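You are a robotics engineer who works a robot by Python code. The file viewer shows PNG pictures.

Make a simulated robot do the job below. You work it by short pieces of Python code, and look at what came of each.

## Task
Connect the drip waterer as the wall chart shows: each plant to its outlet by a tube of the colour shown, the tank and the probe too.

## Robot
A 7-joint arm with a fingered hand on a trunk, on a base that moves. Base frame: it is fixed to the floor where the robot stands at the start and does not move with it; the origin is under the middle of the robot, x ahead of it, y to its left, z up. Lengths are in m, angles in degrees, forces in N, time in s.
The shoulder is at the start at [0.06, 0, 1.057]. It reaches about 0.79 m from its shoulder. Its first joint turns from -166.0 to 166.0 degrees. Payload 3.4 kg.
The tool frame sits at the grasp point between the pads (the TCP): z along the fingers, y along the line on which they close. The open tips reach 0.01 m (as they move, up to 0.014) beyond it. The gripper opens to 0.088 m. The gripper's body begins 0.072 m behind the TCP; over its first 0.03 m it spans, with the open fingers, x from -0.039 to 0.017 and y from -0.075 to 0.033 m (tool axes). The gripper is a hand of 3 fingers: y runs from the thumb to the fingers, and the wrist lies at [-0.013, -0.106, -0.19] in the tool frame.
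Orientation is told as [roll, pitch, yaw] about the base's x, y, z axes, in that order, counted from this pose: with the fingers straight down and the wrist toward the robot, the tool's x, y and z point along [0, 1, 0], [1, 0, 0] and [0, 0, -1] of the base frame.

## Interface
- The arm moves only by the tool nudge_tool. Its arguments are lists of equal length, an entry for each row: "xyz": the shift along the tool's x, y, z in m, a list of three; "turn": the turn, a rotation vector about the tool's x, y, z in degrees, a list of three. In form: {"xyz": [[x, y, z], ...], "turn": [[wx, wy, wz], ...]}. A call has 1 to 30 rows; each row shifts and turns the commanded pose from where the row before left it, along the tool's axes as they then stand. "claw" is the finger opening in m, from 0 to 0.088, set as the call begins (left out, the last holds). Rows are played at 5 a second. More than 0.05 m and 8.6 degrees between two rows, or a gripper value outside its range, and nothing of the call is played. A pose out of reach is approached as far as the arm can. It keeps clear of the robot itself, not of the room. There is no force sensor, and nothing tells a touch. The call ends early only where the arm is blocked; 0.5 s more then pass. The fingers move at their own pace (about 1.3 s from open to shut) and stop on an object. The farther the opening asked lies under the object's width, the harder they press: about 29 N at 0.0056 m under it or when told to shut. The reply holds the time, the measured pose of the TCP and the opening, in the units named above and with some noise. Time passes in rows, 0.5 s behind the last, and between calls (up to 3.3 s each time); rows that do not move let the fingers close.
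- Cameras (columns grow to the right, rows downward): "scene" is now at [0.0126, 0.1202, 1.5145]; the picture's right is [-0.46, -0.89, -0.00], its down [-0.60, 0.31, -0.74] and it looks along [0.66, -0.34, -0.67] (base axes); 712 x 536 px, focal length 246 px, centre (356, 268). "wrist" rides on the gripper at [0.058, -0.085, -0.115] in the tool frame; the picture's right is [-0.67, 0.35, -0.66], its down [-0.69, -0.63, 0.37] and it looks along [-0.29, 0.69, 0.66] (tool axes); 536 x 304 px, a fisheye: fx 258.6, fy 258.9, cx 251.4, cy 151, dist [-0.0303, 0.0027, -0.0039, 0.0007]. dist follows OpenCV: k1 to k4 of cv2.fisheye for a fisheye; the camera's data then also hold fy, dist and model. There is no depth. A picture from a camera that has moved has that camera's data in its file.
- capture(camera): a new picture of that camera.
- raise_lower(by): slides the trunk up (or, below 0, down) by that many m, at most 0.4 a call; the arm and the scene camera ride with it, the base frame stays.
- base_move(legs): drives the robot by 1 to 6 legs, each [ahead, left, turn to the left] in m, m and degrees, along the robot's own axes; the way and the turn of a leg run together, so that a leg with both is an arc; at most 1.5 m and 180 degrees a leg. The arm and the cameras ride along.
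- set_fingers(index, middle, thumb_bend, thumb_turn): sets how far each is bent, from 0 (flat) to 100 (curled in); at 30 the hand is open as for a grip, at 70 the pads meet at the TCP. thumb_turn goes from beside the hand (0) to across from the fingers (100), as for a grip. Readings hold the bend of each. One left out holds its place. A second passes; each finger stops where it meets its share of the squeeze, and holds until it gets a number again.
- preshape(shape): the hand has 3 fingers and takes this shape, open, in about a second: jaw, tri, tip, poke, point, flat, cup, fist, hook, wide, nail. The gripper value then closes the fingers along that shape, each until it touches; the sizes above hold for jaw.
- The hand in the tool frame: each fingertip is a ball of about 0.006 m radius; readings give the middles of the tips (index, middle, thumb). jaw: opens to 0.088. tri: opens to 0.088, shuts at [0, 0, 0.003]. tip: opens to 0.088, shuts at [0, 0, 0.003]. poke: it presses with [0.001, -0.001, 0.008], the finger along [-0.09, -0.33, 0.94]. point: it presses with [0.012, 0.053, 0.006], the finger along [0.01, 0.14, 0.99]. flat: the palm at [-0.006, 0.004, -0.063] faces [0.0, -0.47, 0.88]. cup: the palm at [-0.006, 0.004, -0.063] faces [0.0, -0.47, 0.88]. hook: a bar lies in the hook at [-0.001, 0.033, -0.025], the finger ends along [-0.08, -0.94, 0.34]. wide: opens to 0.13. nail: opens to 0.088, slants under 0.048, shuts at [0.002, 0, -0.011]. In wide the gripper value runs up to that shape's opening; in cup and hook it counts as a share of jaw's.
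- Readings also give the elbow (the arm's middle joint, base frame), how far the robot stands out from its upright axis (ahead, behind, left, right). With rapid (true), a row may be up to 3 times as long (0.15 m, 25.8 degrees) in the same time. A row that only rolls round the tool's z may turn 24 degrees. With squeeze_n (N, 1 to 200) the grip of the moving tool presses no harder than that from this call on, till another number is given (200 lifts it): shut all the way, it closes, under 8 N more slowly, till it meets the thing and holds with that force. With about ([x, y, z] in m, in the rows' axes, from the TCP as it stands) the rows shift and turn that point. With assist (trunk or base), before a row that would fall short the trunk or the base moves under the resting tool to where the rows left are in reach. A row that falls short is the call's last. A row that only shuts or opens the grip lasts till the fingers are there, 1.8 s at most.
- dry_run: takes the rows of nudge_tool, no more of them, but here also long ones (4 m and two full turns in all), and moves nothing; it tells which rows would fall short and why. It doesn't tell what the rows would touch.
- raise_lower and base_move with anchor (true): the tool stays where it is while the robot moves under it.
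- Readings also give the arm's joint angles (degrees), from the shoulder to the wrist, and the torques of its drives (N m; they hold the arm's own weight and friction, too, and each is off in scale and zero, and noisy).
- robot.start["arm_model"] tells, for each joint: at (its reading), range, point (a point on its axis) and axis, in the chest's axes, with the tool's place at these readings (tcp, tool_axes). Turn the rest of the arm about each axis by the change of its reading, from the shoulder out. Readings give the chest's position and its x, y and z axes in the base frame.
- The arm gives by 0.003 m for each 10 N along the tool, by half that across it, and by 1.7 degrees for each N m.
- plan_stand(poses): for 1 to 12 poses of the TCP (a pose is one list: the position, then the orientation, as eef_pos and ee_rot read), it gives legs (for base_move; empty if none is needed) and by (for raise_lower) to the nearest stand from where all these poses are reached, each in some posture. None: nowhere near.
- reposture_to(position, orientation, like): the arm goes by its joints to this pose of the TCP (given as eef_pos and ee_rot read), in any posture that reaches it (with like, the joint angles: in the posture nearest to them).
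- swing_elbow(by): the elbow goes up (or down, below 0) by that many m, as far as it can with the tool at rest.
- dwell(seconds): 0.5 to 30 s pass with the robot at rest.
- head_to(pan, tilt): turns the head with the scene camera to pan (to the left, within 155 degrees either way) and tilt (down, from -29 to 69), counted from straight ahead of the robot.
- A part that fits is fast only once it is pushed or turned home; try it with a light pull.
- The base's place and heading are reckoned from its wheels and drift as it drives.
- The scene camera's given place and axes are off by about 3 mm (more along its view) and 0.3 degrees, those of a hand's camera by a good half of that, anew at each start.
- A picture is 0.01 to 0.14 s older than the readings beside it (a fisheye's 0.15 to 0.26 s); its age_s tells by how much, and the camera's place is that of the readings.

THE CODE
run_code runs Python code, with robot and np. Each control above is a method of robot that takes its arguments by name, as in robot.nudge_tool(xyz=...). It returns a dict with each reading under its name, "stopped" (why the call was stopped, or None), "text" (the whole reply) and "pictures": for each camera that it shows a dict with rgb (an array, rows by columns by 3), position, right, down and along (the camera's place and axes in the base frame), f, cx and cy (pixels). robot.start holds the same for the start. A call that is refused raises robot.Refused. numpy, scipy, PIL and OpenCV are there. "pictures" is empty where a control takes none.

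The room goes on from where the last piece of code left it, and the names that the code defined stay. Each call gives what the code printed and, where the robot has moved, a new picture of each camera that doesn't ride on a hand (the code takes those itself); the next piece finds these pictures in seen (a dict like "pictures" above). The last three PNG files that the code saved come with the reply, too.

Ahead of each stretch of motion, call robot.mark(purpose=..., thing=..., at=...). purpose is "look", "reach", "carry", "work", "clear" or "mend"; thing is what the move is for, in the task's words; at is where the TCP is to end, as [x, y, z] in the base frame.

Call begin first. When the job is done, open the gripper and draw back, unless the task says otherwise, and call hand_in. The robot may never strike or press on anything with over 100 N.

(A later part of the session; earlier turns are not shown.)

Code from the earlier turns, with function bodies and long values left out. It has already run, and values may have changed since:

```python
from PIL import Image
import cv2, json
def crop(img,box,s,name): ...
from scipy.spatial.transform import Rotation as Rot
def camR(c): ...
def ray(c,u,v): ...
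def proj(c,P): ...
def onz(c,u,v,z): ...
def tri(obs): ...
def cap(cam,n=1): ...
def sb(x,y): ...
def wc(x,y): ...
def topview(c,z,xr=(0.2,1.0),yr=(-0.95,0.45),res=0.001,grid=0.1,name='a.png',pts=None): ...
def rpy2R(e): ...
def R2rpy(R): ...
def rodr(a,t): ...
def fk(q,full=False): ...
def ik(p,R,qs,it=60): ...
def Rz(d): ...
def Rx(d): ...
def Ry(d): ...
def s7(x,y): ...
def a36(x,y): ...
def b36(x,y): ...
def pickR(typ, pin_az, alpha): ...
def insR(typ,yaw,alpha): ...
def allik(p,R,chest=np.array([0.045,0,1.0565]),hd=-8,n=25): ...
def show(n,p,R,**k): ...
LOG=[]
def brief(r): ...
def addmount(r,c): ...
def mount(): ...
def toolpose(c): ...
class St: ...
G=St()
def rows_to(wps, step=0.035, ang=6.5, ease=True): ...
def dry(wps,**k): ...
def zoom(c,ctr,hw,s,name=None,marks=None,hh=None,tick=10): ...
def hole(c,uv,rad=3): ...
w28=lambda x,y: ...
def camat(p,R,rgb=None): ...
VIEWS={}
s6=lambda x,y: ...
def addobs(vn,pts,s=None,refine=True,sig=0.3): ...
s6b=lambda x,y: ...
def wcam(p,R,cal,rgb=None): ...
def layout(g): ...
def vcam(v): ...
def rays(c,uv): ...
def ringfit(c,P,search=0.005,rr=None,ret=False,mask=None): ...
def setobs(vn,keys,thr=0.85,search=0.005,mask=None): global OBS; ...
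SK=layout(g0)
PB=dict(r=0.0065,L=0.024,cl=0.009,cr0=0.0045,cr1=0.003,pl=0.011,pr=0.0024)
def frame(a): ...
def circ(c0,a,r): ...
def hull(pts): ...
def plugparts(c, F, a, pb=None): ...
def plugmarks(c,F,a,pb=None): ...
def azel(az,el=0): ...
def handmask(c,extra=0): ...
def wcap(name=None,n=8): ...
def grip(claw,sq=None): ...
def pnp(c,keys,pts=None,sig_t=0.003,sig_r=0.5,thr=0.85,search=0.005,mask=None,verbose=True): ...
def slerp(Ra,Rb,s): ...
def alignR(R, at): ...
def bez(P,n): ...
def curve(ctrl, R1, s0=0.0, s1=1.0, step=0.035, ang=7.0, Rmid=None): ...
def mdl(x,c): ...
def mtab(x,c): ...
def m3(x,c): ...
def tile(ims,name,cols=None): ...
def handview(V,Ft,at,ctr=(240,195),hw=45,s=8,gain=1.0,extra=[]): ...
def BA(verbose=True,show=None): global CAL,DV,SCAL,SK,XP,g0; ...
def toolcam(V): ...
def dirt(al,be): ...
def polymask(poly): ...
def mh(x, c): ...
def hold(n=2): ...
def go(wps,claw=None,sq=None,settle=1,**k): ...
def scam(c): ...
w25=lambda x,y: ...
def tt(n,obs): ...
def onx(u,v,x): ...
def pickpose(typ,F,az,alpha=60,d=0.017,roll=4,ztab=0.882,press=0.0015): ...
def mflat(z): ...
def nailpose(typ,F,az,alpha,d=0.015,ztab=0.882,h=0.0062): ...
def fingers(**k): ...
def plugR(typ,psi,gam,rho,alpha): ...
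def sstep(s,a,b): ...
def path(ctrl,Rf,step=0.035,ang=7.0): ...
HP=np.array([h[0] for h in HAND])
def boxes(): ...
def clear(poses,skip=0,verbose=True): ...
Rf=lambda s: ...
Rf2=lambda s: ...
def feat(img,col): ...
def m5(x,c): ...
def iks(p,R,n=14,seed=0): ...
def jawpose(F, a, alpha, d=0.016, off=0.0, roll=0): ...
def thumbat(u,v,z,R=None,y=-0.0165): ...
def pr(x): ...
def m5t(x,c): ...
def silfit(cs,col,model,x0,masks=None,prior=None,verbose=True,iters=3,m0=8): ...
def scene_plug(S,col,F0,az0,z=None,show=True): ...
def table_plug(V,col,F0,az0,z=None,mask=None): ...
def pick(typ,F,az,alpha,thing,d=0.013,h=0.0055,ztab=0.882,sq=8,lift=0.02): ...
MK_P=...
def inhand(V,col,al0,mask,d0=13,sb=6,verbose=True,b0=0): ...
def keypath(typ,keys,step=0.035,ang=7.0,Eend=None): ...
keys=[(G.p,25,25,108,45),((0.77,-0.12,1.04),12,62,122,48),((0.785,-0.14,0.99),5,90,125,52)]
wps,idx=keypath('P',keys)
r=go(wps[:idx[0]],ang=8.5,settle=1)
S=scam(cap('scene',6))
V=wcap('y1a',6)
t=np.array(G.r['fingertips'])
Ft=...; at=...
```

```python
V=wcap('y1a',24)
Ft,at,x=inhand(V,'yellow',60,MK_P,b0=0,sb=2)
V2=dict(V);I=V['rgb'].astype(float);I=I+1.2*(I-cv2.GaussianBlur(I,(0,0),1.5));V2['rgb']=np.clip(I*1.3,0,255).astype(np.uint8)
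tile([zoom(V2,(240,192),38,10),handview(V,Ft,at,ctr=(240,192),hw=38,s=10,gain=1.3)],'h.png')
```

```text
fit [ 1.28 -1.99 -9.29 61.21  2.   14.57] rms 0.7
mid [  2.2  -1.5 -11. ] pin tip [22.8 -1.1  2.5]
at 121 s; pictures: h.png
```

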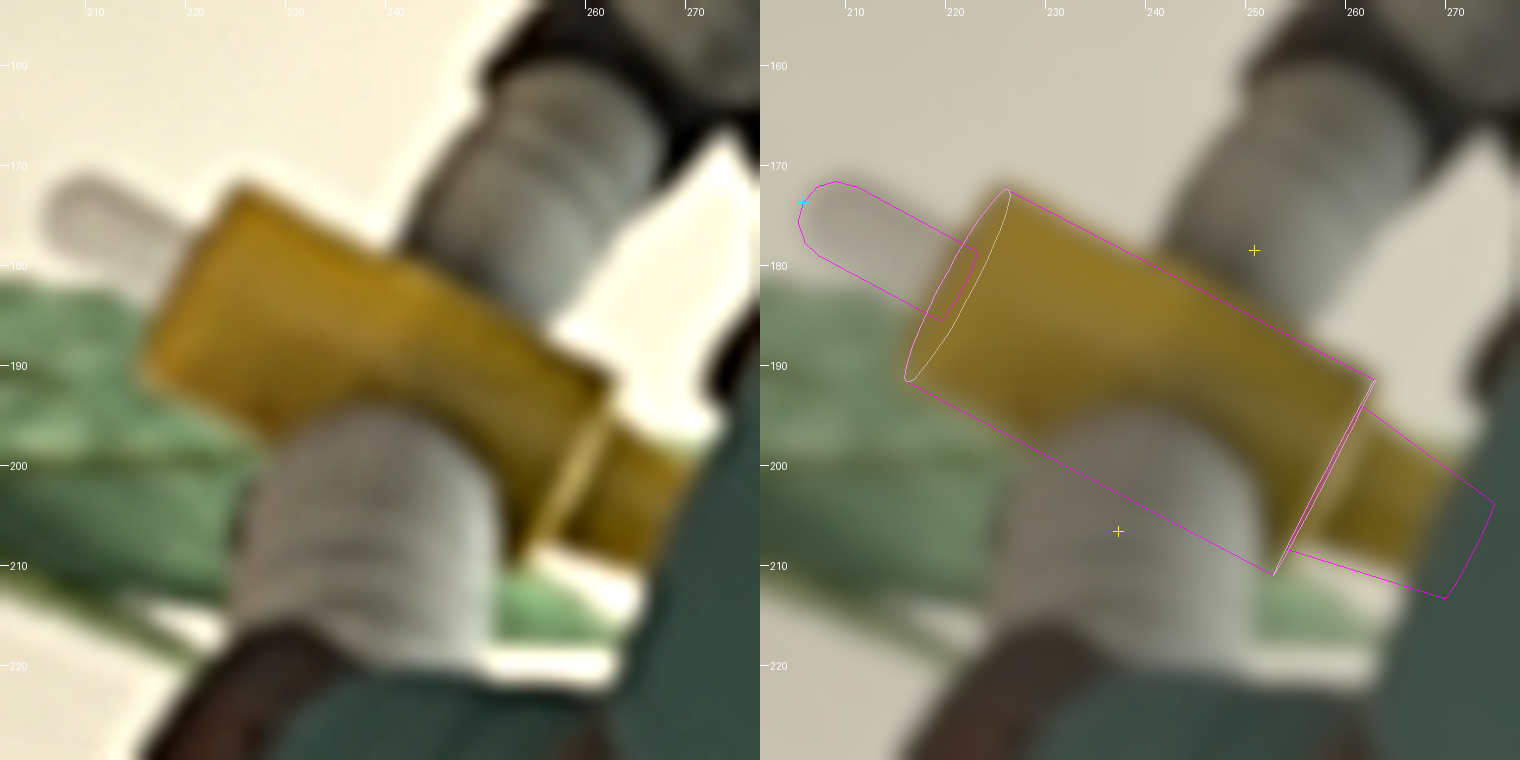

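```python
def upR(at,zaz,lean=0):
    # pin down, tool z toward azimuth zaz; lean>0: hand steeper (pin points back toward the hand)
    e3=-np.array(at)/np.linalg.norm(at);e1=np.array([0,0,1.])-e3*e3[2];e1/=np.linalg.norm(e1);e2=np.cross(e3,e1)
    return Rz(zaz)@Ry(lean)@np.array([e1,e2,e3])
def tipof(Ft,at):return Ft+at*PB['pl']
for zaz in(-35,-45,-55):
  for lean in(0,3):
    R=upR(at,zaz,lean);p=SK['C']-R@Ft;print(zaz,lean,np.round(R[:,2],2),np.round(R@at,2),p.round(3),(p+R@HP[16]).round(3));clear([(p,R)])
R=upR(at,-42,2);ph=SK['C']+[0,0,0.012]-R@tipof(Ft,at)
w=curve([G.p+[0.006,-0.008,-0.015],ph+[0,0,0.025],ph],R,0,0.7,step=0.02);dry(w,ang=8.5);clear(w)
```

```text
-35 0 [ 0.72 -0.5  -0.48] [ 0.  0. -1.] [ 0.805 -0.144  0.942] [ 0.642 -0.15   0.945]
clearance mm (row, ball): {'pump': (7, 0, 16), 'step': (7, 0, 2), 'upper': (7, 0, 2)}
-35 3 [ 0.7  -0.49 -0.53] [-0.04  0.03 -1.  ] [ 0.805 -0.144  0.942] [ 0.643 -0.151  0.951]
clearance mm (row, ball): {'pump': (13, 0, 16), 'step': (7, 0, 2), 'upper': (7, 0, 2)}
-45 0 [ 0.62 -0.62 -0.48] [-0.  0. -1.] [ 0.804 -0.145  0.942] [ 0.643 -0.123  0.945]
clearance mm (row, ball): {'pump': (7, 0, 16), 'step': (7, 0, 2), 'upper': (2, 0, 2), 'plants': (19, 0, 7)}
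-45 3 [ 0.6  -0.6  -0.53] [-0.04  0.04 -1.  ] [ 0.804 -0.146  0.942] [ 0.643 -0.124  0.951]
clearance mm (row, ball): {'pump': (13, 0, 16), 'step': (7, 0, 2), 'upper': (2, 0, 2), 'plants': (17, 0, 7)}
-55 0 [ 0.5  -0.72 -0.48] [-0.  0. -1.] [ 0.803 -0.147  0.942] [ 0.648 -0.097  0.945]
clearance mm (row, ball): {'pump': (7, 0, 16), 'step': (7, 0, 2), 'upper': (-2, 0, 2), 'plants': (14, 0, 7)}
-55 3 [ 0.49 -0.7  -0.53] [-0.03  0.04 -1.  ] [ 0.803 -0.147  0.942] [ 0.648 -0.098  0.951]
clearance mm (row, ball): {'pump': (13, 0, 16), 'step': (7, 0, 2), 'upper': (-3, 0, 2), 'plants': (13, 0, 7)}
6 rows: every row is in reach
fingertips at the last pose, as now bent (base frame): [[0.801, -0.133, 0.966], [0.775, -0.122, 0.994], [0.787, -0.149, 0.966]]
clearance mm (row, ball): {'upper': (4, 5, 2), 'plants': (17, 5, 2)}
at 121 s; pictures: scene
```

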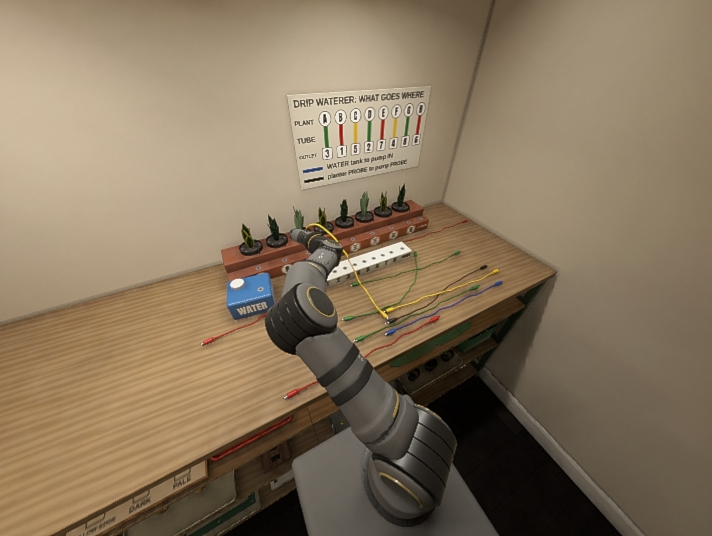

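```python
R=upR(at,-33,1);ph=SK['C']+[0,0,0.009]-R@tipof(Ft,at)
w=curve([G.p+[0.008,-0.006,-0.015],ph+[0,0,0.025],ph],R,0,0.7,step=0.02)
robot.mark(purpose='carry',thing='yellow tube plug to planter socket C',at=(SK['C']-R@Ft).tolist())
r=go(w,ang=8.5,settle=2)
V=wcap('y1b',8)
Ft,at,x=inhand(V,'yellow',61,MK_P,b0=1,sb=2)
c=pnp(V,['A','B','C','D','E'])
Image.fromarray(V['rgb']).resize((1608,912),Image.BICUBIC).save('w.png')
handview(V,Ft,at,ctr=(220,185),hw=50,gain=1.3,extra=[(proj(c,circ(SK['C'],np.array([0,0,1.]),0.0082)),(0,255,0)),(proj(c,SK['C']),(255,0,0))]).save('h.png')
print('tip-socket',(c['tp']+c['tR']@tipof(Ft,at)-SK['C'])*1e3,c['tR']@at)
```

```text
t 122.5 cmd [ 0.805  -0.1439  0.9613] dev mm [-0.9 -2.  -2. ] deg [-0.   0.  -0.3] gap 0.0074 q [-18  67 -55  63 -56 -45  17] elb [0.36 0.03 1.14] tq [0.25, -12.63, -4.0, -3.92, 0.77, -0.08, -0.01] chest z 1.0574
fit [ 1.53 -2.21 -9.72 62.5  -0.61 14.58] rms 0.65
mid [  2.2  -1.5 -11. ] pin tip [23.3 -2.5  1.6]
pnp ['B'] dev mm/deg [ 0.32  0.08  1.48  0.06 -0.01 -0.01] rms px 0.0
tip-socket [-1.2782 -0.4757 10.5183] [-0.0575 -0.0161 -0.9982]
at 122 s; pictures: scene, w.png, h.png
```

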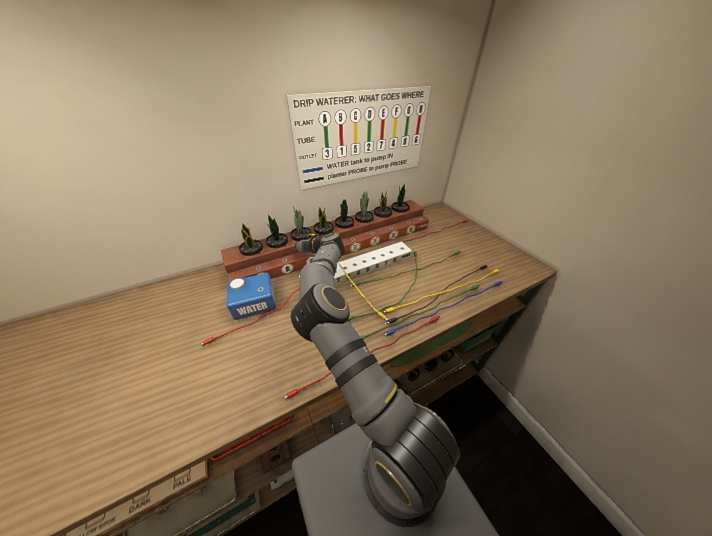

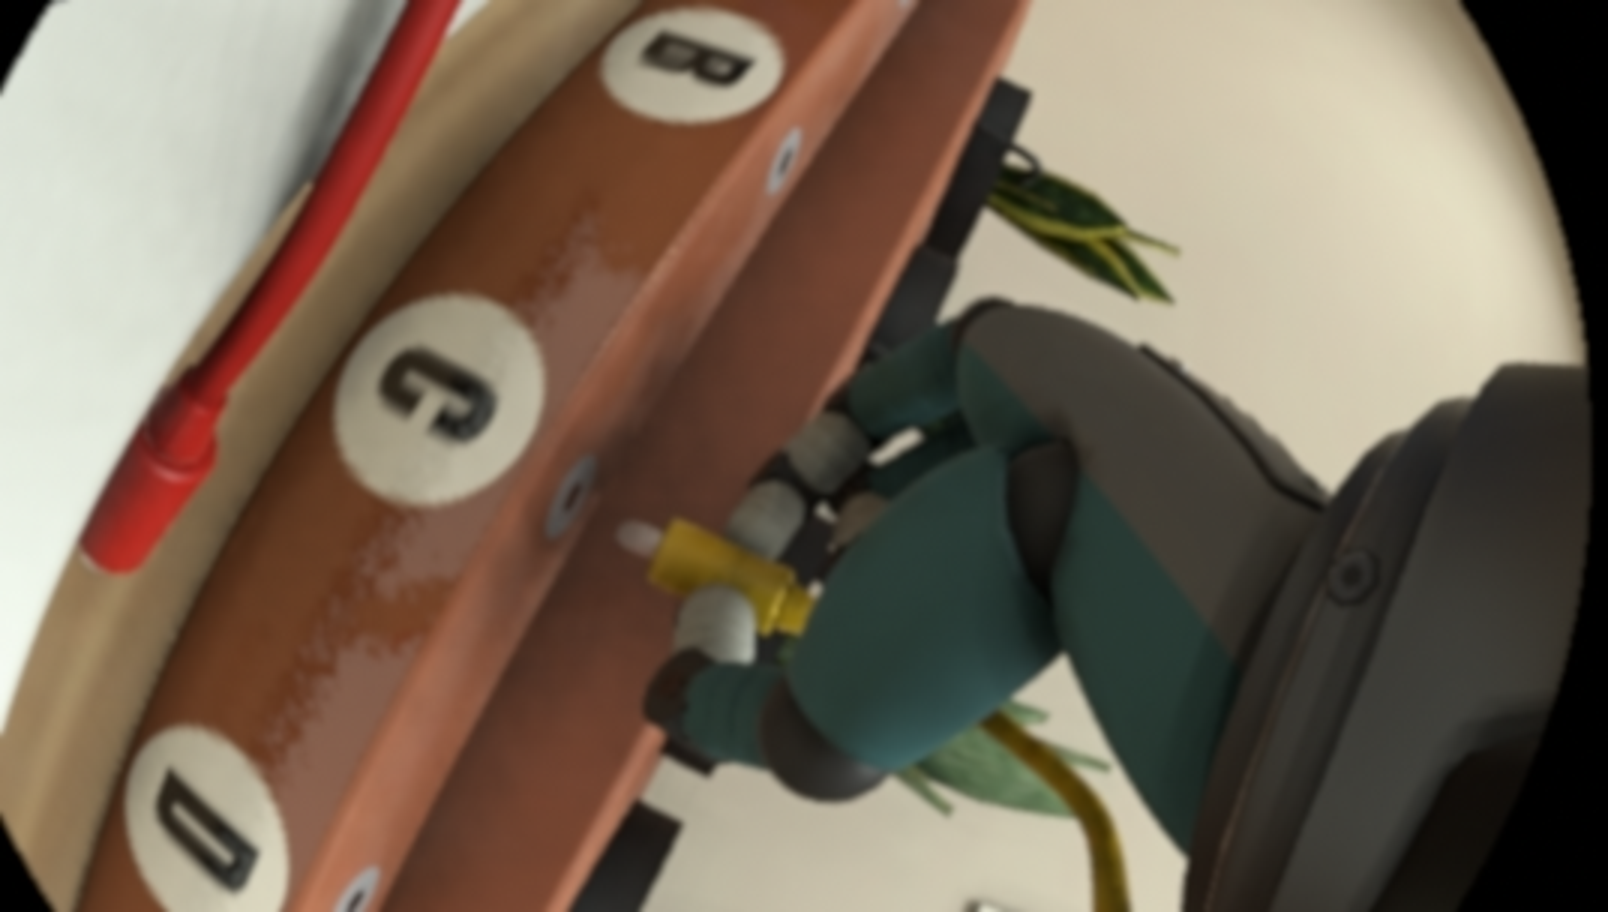

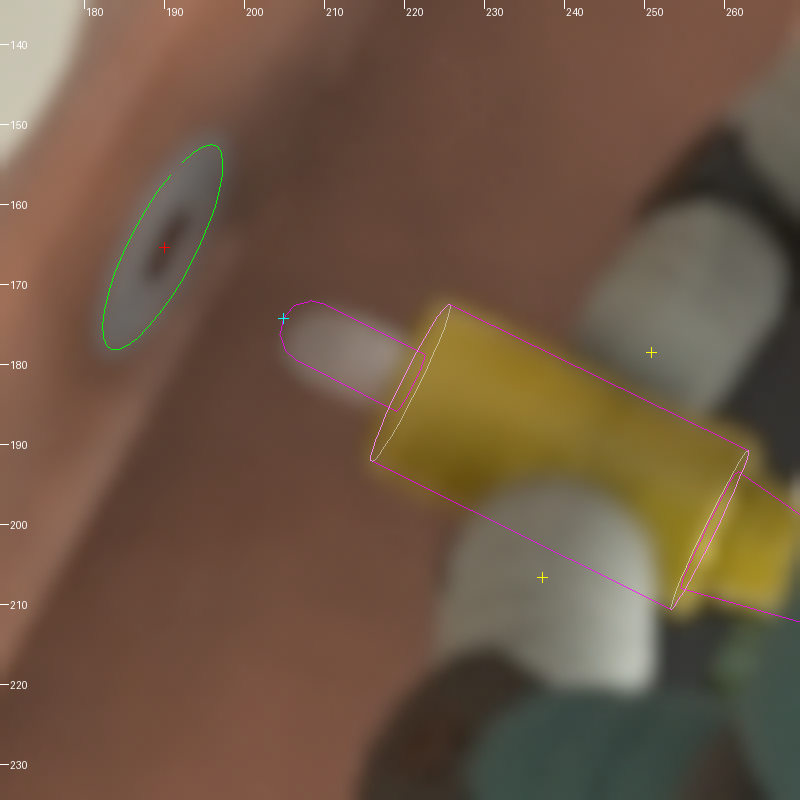

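```python
def sockview(V,c,key,Ft,at,ctr=None,hw=42,s=8,gain=1.4):
    ctr=proj(V,V['tp']+V['tR']@(Ft-at*0.002)) if ctr is None else ctr
    return handview(V,Ft,at,ctr=ctr,hw=hw,s=s,gain=gain,extra=[(proj(c,circ(SK[key],np.array([0,0,1.]),0.0082)),(0,255,0,160)),(proj(c,SK[key]),(255,0,0))])
robot.mark(purpose='work',thing='push yellow plug into planter socket C',at=(SK['C']-G.R@Ft).tolist())
p1=G.p+[0.0011,0.0004,-0.008];p2=p1+[0,0,-0.0055]
r=go([(p1,None,0.005),(p2,None,0.002)],settle=2)
V=wcap('y1c',8)
Ft1,at1,x=inhand(V,'yellow',61,MK_P,b0=1,sb=2)
c=pnp(V,['A','B','D','E'])
sockview(V,c,'C',Ft1,at1).save('h.png')
print('tip-socket',(c['tp']+c['tR']@tipof(Ft1,at1)-SK['C'])*1e3,c['tR']@at1)
```

```text
t 124.4 cmd [ 0.8061 -0.1435  0.9478] dev mm [-0.8 -1.  -0.2] deg [-0.   0.  -0.3] gap 0.0071 q [-17  68 -54  63 -55 -45  16] elb [0.37 0.03 1.14] tq [0.17, -11.08, -3.39, -3.01, 0.17, -0.02, 0.07] chest z 1.0574
fit [ 1.58 -2.11 -9.75 63.6  -0.45 13.25] rms 0.71
mid [  2.2  -1.4 -11. ] pin tip [22.4 -2.3  0.6]
pnp ['B'] dev mm/deg [-0.09  0.23  0.35  0.02  0.    0.  ] rms px 0.0
tip-socket [-0.8397  0.4812 -2.7915] [-0.0724 -0.0044 -0.9974]
at 124 s; pictures: scene, h.png
```

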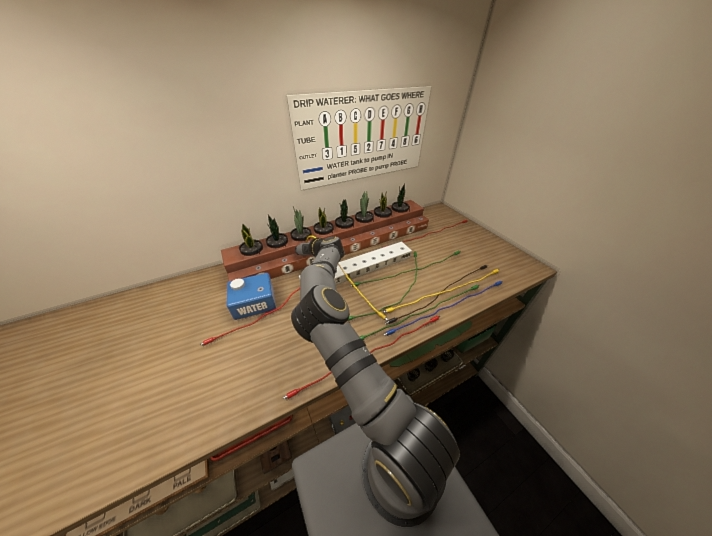

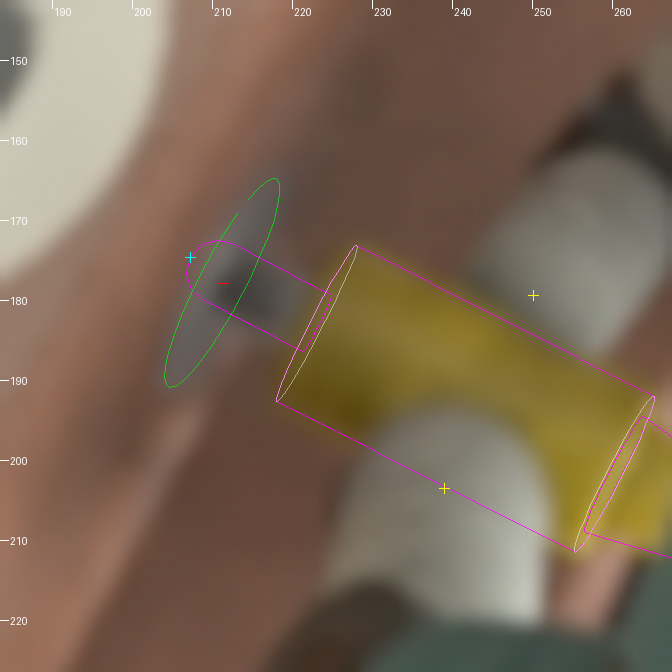

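```python
def enh(V,ctr,hw,s,lo=1,hi=99,sharp=1.0,marks=None):
    I=V['rgb'].astype(float);I=I+sharp*(I-cv2.GaussianBlur(I,(0,0),1.5));x0,y0=int(ctr[0]-hw),int(ctr[1]-hw);P=I[max(y0,0):y0+2*hw,max(x0,0):x0+2*hw]
    a,b=np.percentile(P,lo),np.percentile(P,hi);V2=dict(V);V2['rgb']=(255*np.clip((I-a)/(b-a),0,1)**0.85).astype(np.uint8);return zoom(V2,ctr,hw,s,marks=marks)
V=wcap('y1c',24)
tile([enh(VIEWS['y1b'],(205,175),28,12),enh(V,(218,182),28,12)],'h.png')
print(G.r['fingertips'],G.r['bend'])
for l in LOG[-4:]:print(l[0]['clock'],l[0]['joint torques'],l[0]['fingertips'])
```

```text
[[0.0029, 0.0078, -0.0105], [-0.0069, -0.0016, -0.0494], [0.0031, -0.0112, -0.0122]] [74.0, 100.0, 50.0, 100.0]
117.2 [0.38, -11.01, -3.94, -4.54, 0.48, -0.4, 0.06] [[0.0028, 0.0078, -0.0105], [-0.0073, -0.0017, -0.0494], [0.0025, -0.0128, -0.0104]]
120.4 [-0.48, -11.41, -4.69, -4.49, 0.73, -0.36, 0.0] [[0.0028, 0.0085, -0.0107], [-0.0067, -0.003, -0.0478], [0.0026, -0.0126, -0.011]]
122.5 [0.25, -12.63, -4.0, -3.92, 0.77, -0.08, -0.01] [[0.0028, 0.0085, -0.0107], [-0.0067, -0.003, -0.0478], [0.0026, -0.0126, -0.011]]
124.4 [0.17, -11.08, -3.39, -3.01, 0.17, -0.02, 0.07] [[0.0029, 0.0078, -0.0105], [-0.0069, -0.0016, -0.0494], [0.0031, -0.0112, -0.0122]]
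at 124 s; pictures: h.png
```

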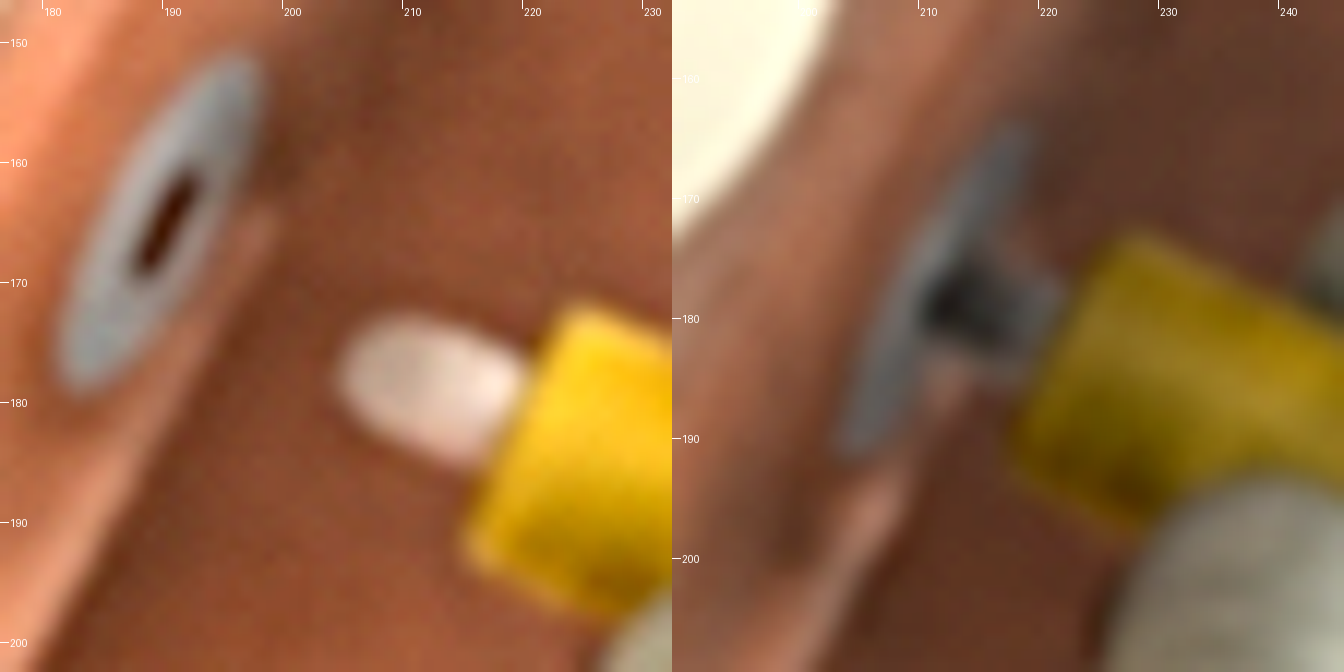

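```python
r=go([(G.p+[0.0005,0,-0.003],None,0.0015)],settle=1)
V=wcap('y1d',8)
Ft1,at1,x=inhand(V,'yellow',63,MK_P,b0=0,sb=2)
c=pnp(V,['A','B','D','E'])
tile([sockview(V,c,'C',Ft1,at1),enh(V,(222,184),28,12)],'h.png')
print('tip-socket',(c['tp']+c['tR']@tipof(Ft1,at1)-SK['C'])*1e3,c['tR']@at1)
```

```text
t 125.3 cmd [ 0.8066 -0.1435  0.9448] dev mm [-1.9 -0.7  1.7] deg [ 0.   0.1 -0.2] gap 0.0071 q [-17  68 -54  62 -54 -45  15] elb [0.37 0.02 1.13] tq [0.71, -9.37, -2.75, -2.08, -0.13, -0.01, 0.05] chest z 1.0573
fit [  1.7   -2.03 -10.05  62.66  -0.92  12.89] rms 0.74
mid [  2.2  -1.5 -11. ] pin tip [22.  -2.4  0.5]
pnp ['B'] dev mm/deg [ 0.01  0.54  2.69  0.1  -0.   -0.  ] rms px 0.0
tip-socket [-0.2198  0.6937 -3.0651] [-0.0629 -0.0187 -0.9978]
at 125 s; pictures: scene, h.png
```

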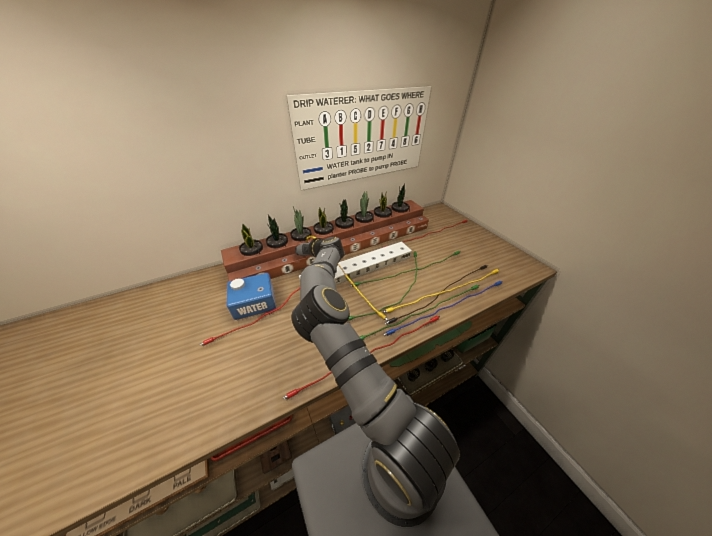

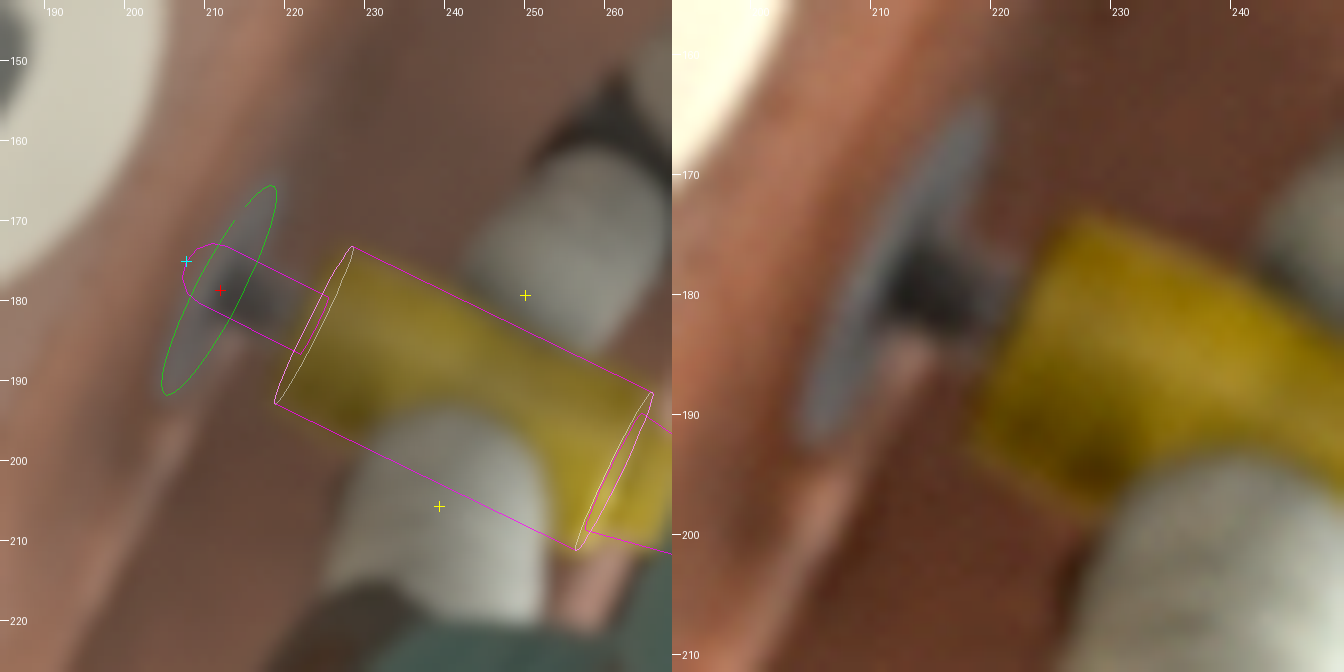

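```python
def chk(key,col,al0,keys,mask=None,name=None):
    V=wcap(name,8)
    F1,a1,x=inhand(V,col,al0,MK_P if mask is None else mask,b0=0,sb=2)
    c=pnp(V,keys)
    tile([sockview(V,c,key,F1,a1),enh(V,proj(V,V['tp']+V['tR']@F1),28,12)],'h.png')
    print('tip-socket',((c['tp']+c['tR']@tipof(F1,a1)-SK[key])*1e3).round(1),(c['tR']@a1).round(2));return V,c,F1,a1
r=go([(G.p+[0.0005,0,-0.004],None,0.002)],settle=1)
V,c,Ft1,at1=chk('C','yellow',63,['B'])
```

```text
t 126.6 cmd [ 0.8071 -0.1435  0.9408] dev mm [-1.5 -0.5  2.9] deg [-0.   0.  -0.2] gap 0.0075 q [-17  69 -53  62 -54 -44  15] elb [0.37 0.02 1.13] tq [0.25, -7.89, -1.88, -0.83, -0.66, -0.04, 0.13] chest z 1.0573
fit [  1.67  -2.11 -10.03  61.61  -1.2   11.02] rms 0.87
mid [  2.2  -1.8 -11. ] pin tip [20.2 -2.6 -0. ]
pnp [] dev mm/deg [0. 0. 0. 0. 0. 0.] rms px None
tip-socket [ 0.6 -0.2 -7.9] [-0.05 -0.03 -1.  ]
at 127 s; pictures: scene, h.png
```

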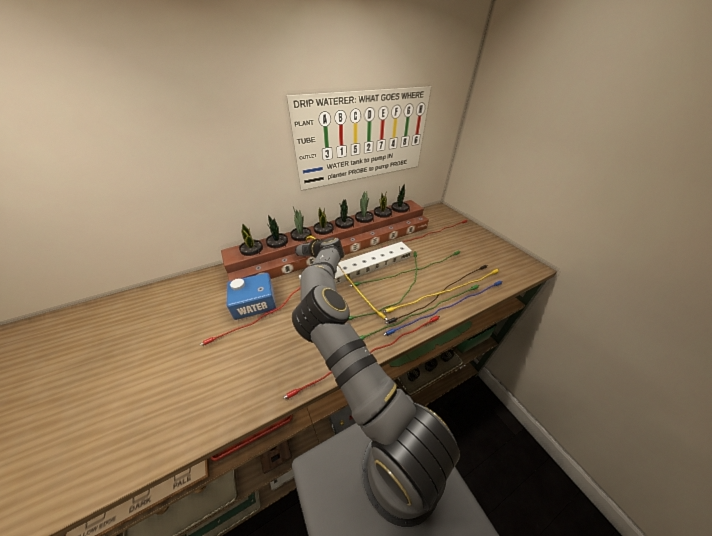

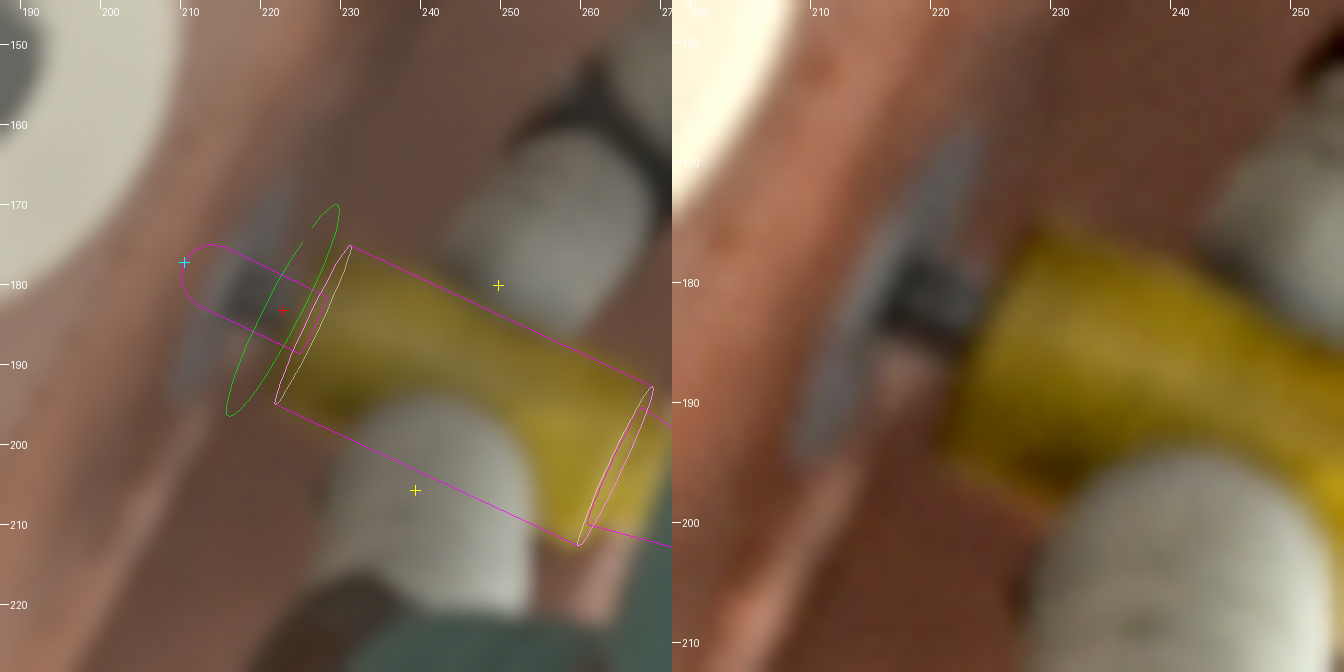

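```python
r=go([(G.p+[0.0005,0,-0.005],None,0.0025)],settle=1)
V,c,Ft1,at1=chk('C','yellow',62,['B'])
```

```text
t 127.7 cmd [ 0.8076 -0.1435  0.9358] dev mm [-1.1 -0.9  3. ] deg [-0.2 -0.  -0. ] gap 0.0076 q [-17  70 -55  62 -53 -45  15] elb [0.36 0.02 1.13] tq [0.44, -6.95, -1.67, -0.9, -0.75, -0.03, 0.15] chest z 1.0559
fit [ 1.6  -2.04 -9.87 62.09 -0.18  7.52] rms 0.88
mid [  2.2  -1.8 -11. ] pin tip [17.1 -2.1 -1.7]
pnp [] dev mm/deg [0. 0. 0. 0. 0. 0.] rms px None
tip-socket [ 1.5  0.2 -9.4] [-0.05 -0.01 -1.  ]
at 128 s; pictures: scene, h.png
```

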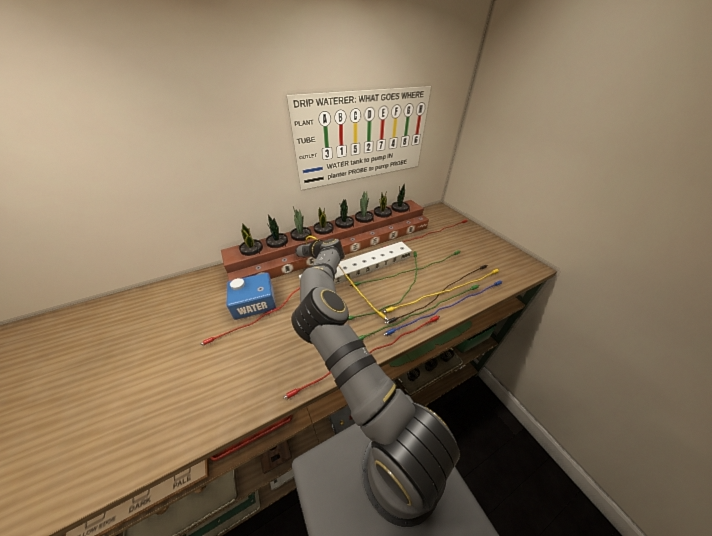

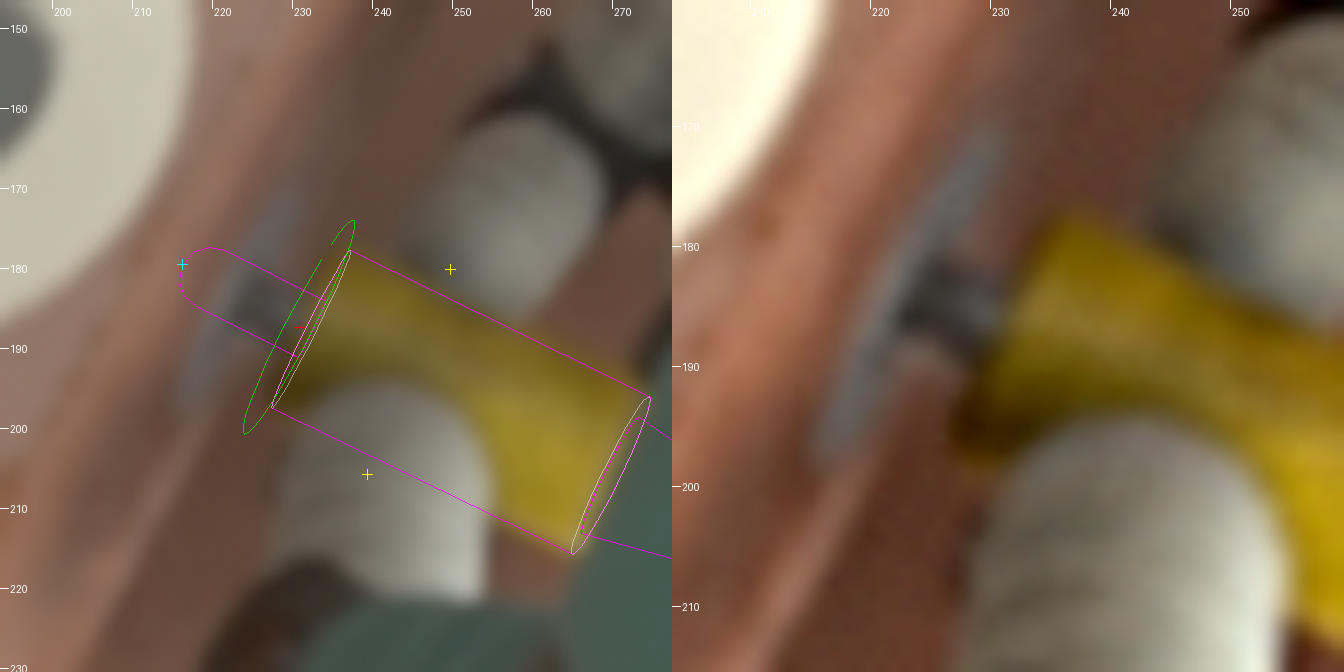

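```python
r=go([(G.p,None),(G.p+[0,0,-0.006],None,0.003)],claw=0.0,sq=24,settle=1)
V,c,Ft1,at1=chk('C','yellow',62,['B'])
```

```text
t 128.7 cmd [ 0.8076 -0.1435  0.9298] dev mm [-2.  -1.9  4.8] deg [ 0.  -0.1 -0.2] gap 0.0072 q [-17  70 -54  62 -52 -45  14] elb [0.37 0.02 1.13] tq [-1.14, -6.81, -0.7, -0.83, -0.75, -0.23, 0.17] chest z 1.0559
fit [ 1.63 -2.1  -9.81 64.74 -0.54  5.54] rms 0.96
mid [  2.2  -1.8 -11. ] pin tip [15.7 -2.2 -3.2]
pnp [] dev mm/deg [0. 0. 0. 0. 0. 0.] rms px None
tip-socket [  1.    0.5 -13.5] [-0.09  0.   -1.  ]
at 129 s; pictures: scene, h.png
```

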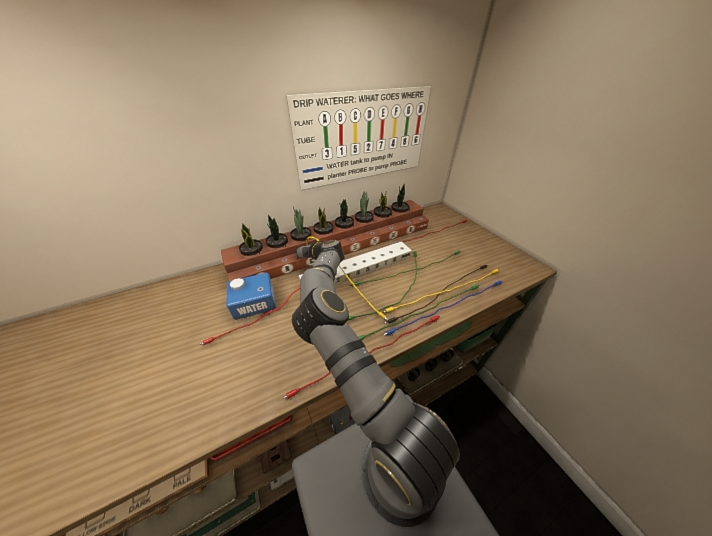

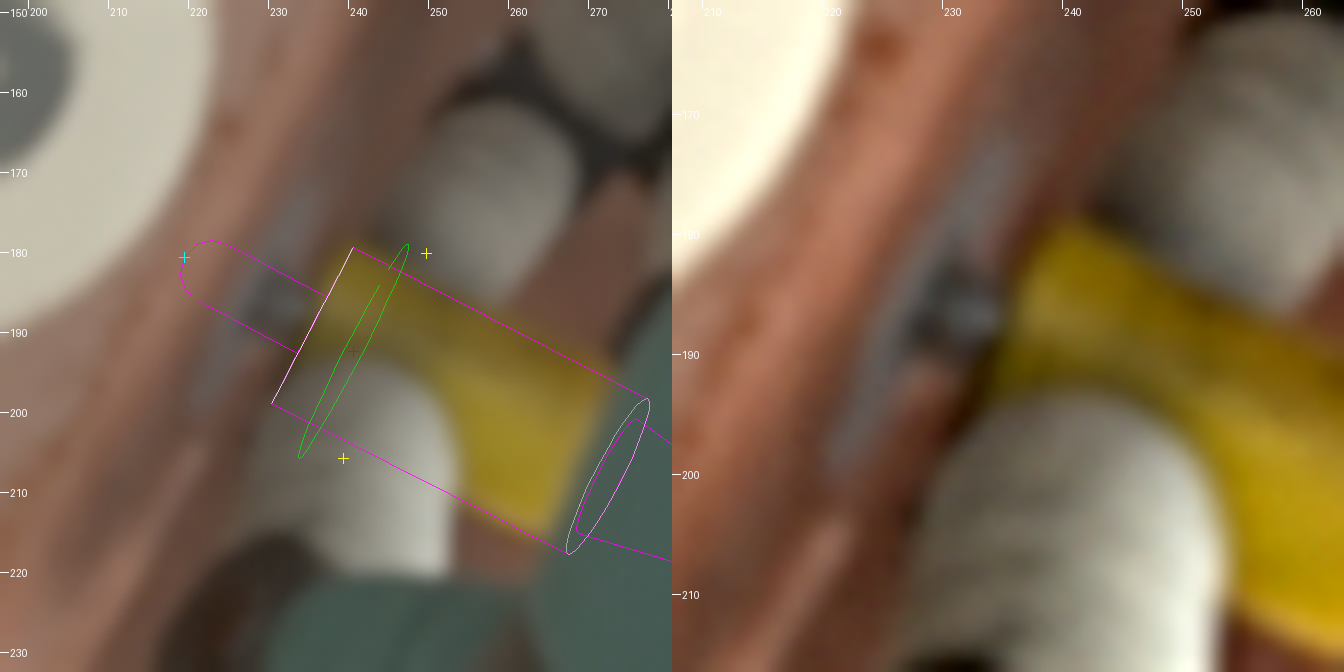

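```python
print(G.r.keys()); print(G.r['text'][:900])
def jac(r):
    q=np.array(r['joint angles'],float);p,R=fk(q)[:2];J=np.zeros((6,7));Rc=Rz(r['robot x, y, heading'][2])
    for i in range(7):
        d=q.copy();d[i]+=0.01;p2,R2=fk(d)[:2];J[:3,i]=Rc@(p2-p)/np.radians(0.01);J[3:,i]=Rc@Rot.from_matrix(R2@R.T).as_rotvec()/np.radians(0.01)
    return J
def force(r,r0):
    J=jac(r);dt=np.array(r['joint torques'])-np.array(r0['joint torques']);w=1/np.array([1,1,.7,.7,.3,.3,.15])
    F=np.linalg.lstsq(-J[:3].T*w[:,None],dt*w,rcond=None)[0];return F,dt+J[:3].T@F
r0=[l[0] for l in LOG if abs(l[0]['clock']-122.5)<0.06][0]
for l in LOG[-5:]:
    F_,e_=force(l[0],r0);print(l[0]['clock'],F_.round(1),e_.round(2))
print(jac(G.r)[:3].round(2))
V=wcap('y1g',12);Image.fromarray(V['rgb']).resize((1608,912),Image.BICUBIC).save('w.png')
```

```text
dict_keys(['stopped', 'text', 'clock', 'eef_pos', 'ee_rot', 'finger_gap', 'shape', 'bend', 'fingertips', 'joint angles', 'joint torques', 'elbow', "joints allow a turn about the tool's z of", 'trunk travel left (down, up)', 'robot x, y, heading', 'stands out', 'chest position', 'chest axes', 'head pan, tilt', 'pictures'])
clock: 128.7
eef_pos: [0.8056, -0.1454, 0.9346]
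ee_rot: [-60.3, 1.9, 57.9]
finger_gap: 0.0072
shape: nail
bend: [74.0, 100.0, 50.0, 100.0]
fingertips: [[0.0032, 0.0066, -0.0112], [-0.0069, -0.0016, -0.0494], [0.002, -0.0117, -0.0116]]
joint angles: [-17.2, 70.5, -54.3, 61.8, -52.1, -44.9, 14.5]
joint torques: [-1.14, -6.81, -0.7, -0.83, -0.75, -0.23, 0.17]
elbow: [0.37, 0.0239, 1.1263]
joints allow a turn about the tool's z of: [140.0, -40.0]
trunk travel left (down, up): [-0.53, 0.06]
robot x, y, heading: [0.0613, 0.0203, -8.0]
stands out: [0.772, 0.272, 0.277, 0.266]
chest position: [0.0564, 0.0202, 1.0559]
chest axes: [[0.9903, -0.1392, 0.001], [0.1392, 0.9903, -0.0004], [-0.0009, 0.0006, 1.0]]
head pan, tilt: [-27.2, 42.1]
124.4 [ 1.4 -0.1  2.5] [-0.23 -0.25  0.01 -0.19 -0.22  0.1   0.  ]
125.3 [1.3 0.3 5.2] [ 0.05 -0.26  0.14 -0.17 -0.21  0.03 -0.07]
126.6 [ 3.6 -0.3  7.6] [-0.34 -0.66  0.29 -0.06 -0.32  0.15 -0.08]
127.7 [ 2.2 -0.   9. ] [-0.15 -0.46  0.16 -0.21 -0.32  0.09 -0.07]
128.7 [ 1.8 -1.5  9.9] [-0.62 -0.84  0.37  0.15 -0.28  0.2  -0.09]
[[-0.16 -0.12  0.03 -0.25  0.07  0.   -0.01]
 [-0.69 -0.02  0.35 -0.3   0.02 -0.22  0.02]
 [-0.   -0.66 -0.25 -0.3   0.12  0.   -0.02]]
at 129 s; pictures: w.png
```

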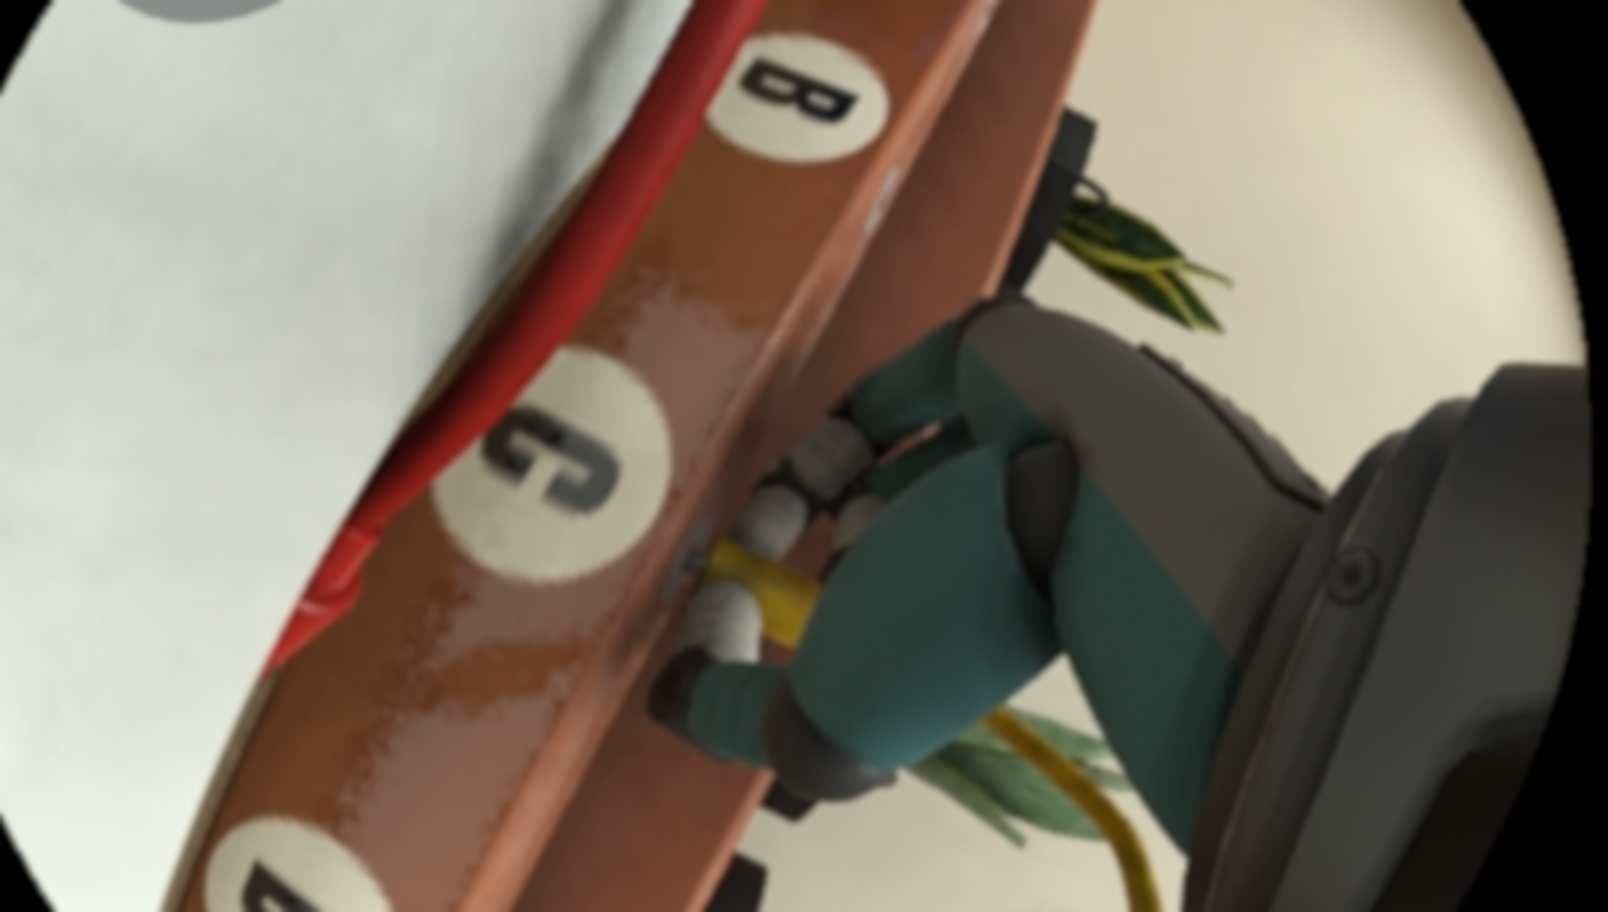

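```python
robot.mark(purpose='mend',thing='shift the pinch up the yellow plug in socket C',at=(G.p+[0,0,0.025]).tolist())
r=go([(G.p+[-0.0012,-0.0005,0.009],None,0.0045)],settle=1)
print(force(r,r0))
V,c,Ft1,at1=chk('C','yellow',62,['B'])
```

```text
t 130.1 cmd [ 0.8064 -0.144   0.9388] dev mm [-1.5 -1.2 -2.1] deg [-0.1  0.1 -0.1] gap 0.0058 q [-17  70 -54  62 -53 -45  15] elb [0.37 0.03 1.12] tq [-0.01, -15.47, -5.29, -6.0, 1.5, -0.02, -0.02] chest z 1.0553
(array([-2.6125,  0.1535, -4.3086]), array([ 0.0458,  0.2885, -0.2554, -0.1825,  0.0535,  0.0041,  0.1236]))
fit [ 1.65 -1.86 -9.69 67.12  0.67  7.07] rms 1.11
mid [  2.2  -1.6 -11. ] pin tip [17.4 -1.7 -3.1]
pnp [] dev mm/deg [0. 0. 0. 0. 0. 0.] rms px None
tip-socket [-0.6  0.8 -6. ] [-0.11  0.04 -0.99]
at 130 s; pictures: scene, h.png
```

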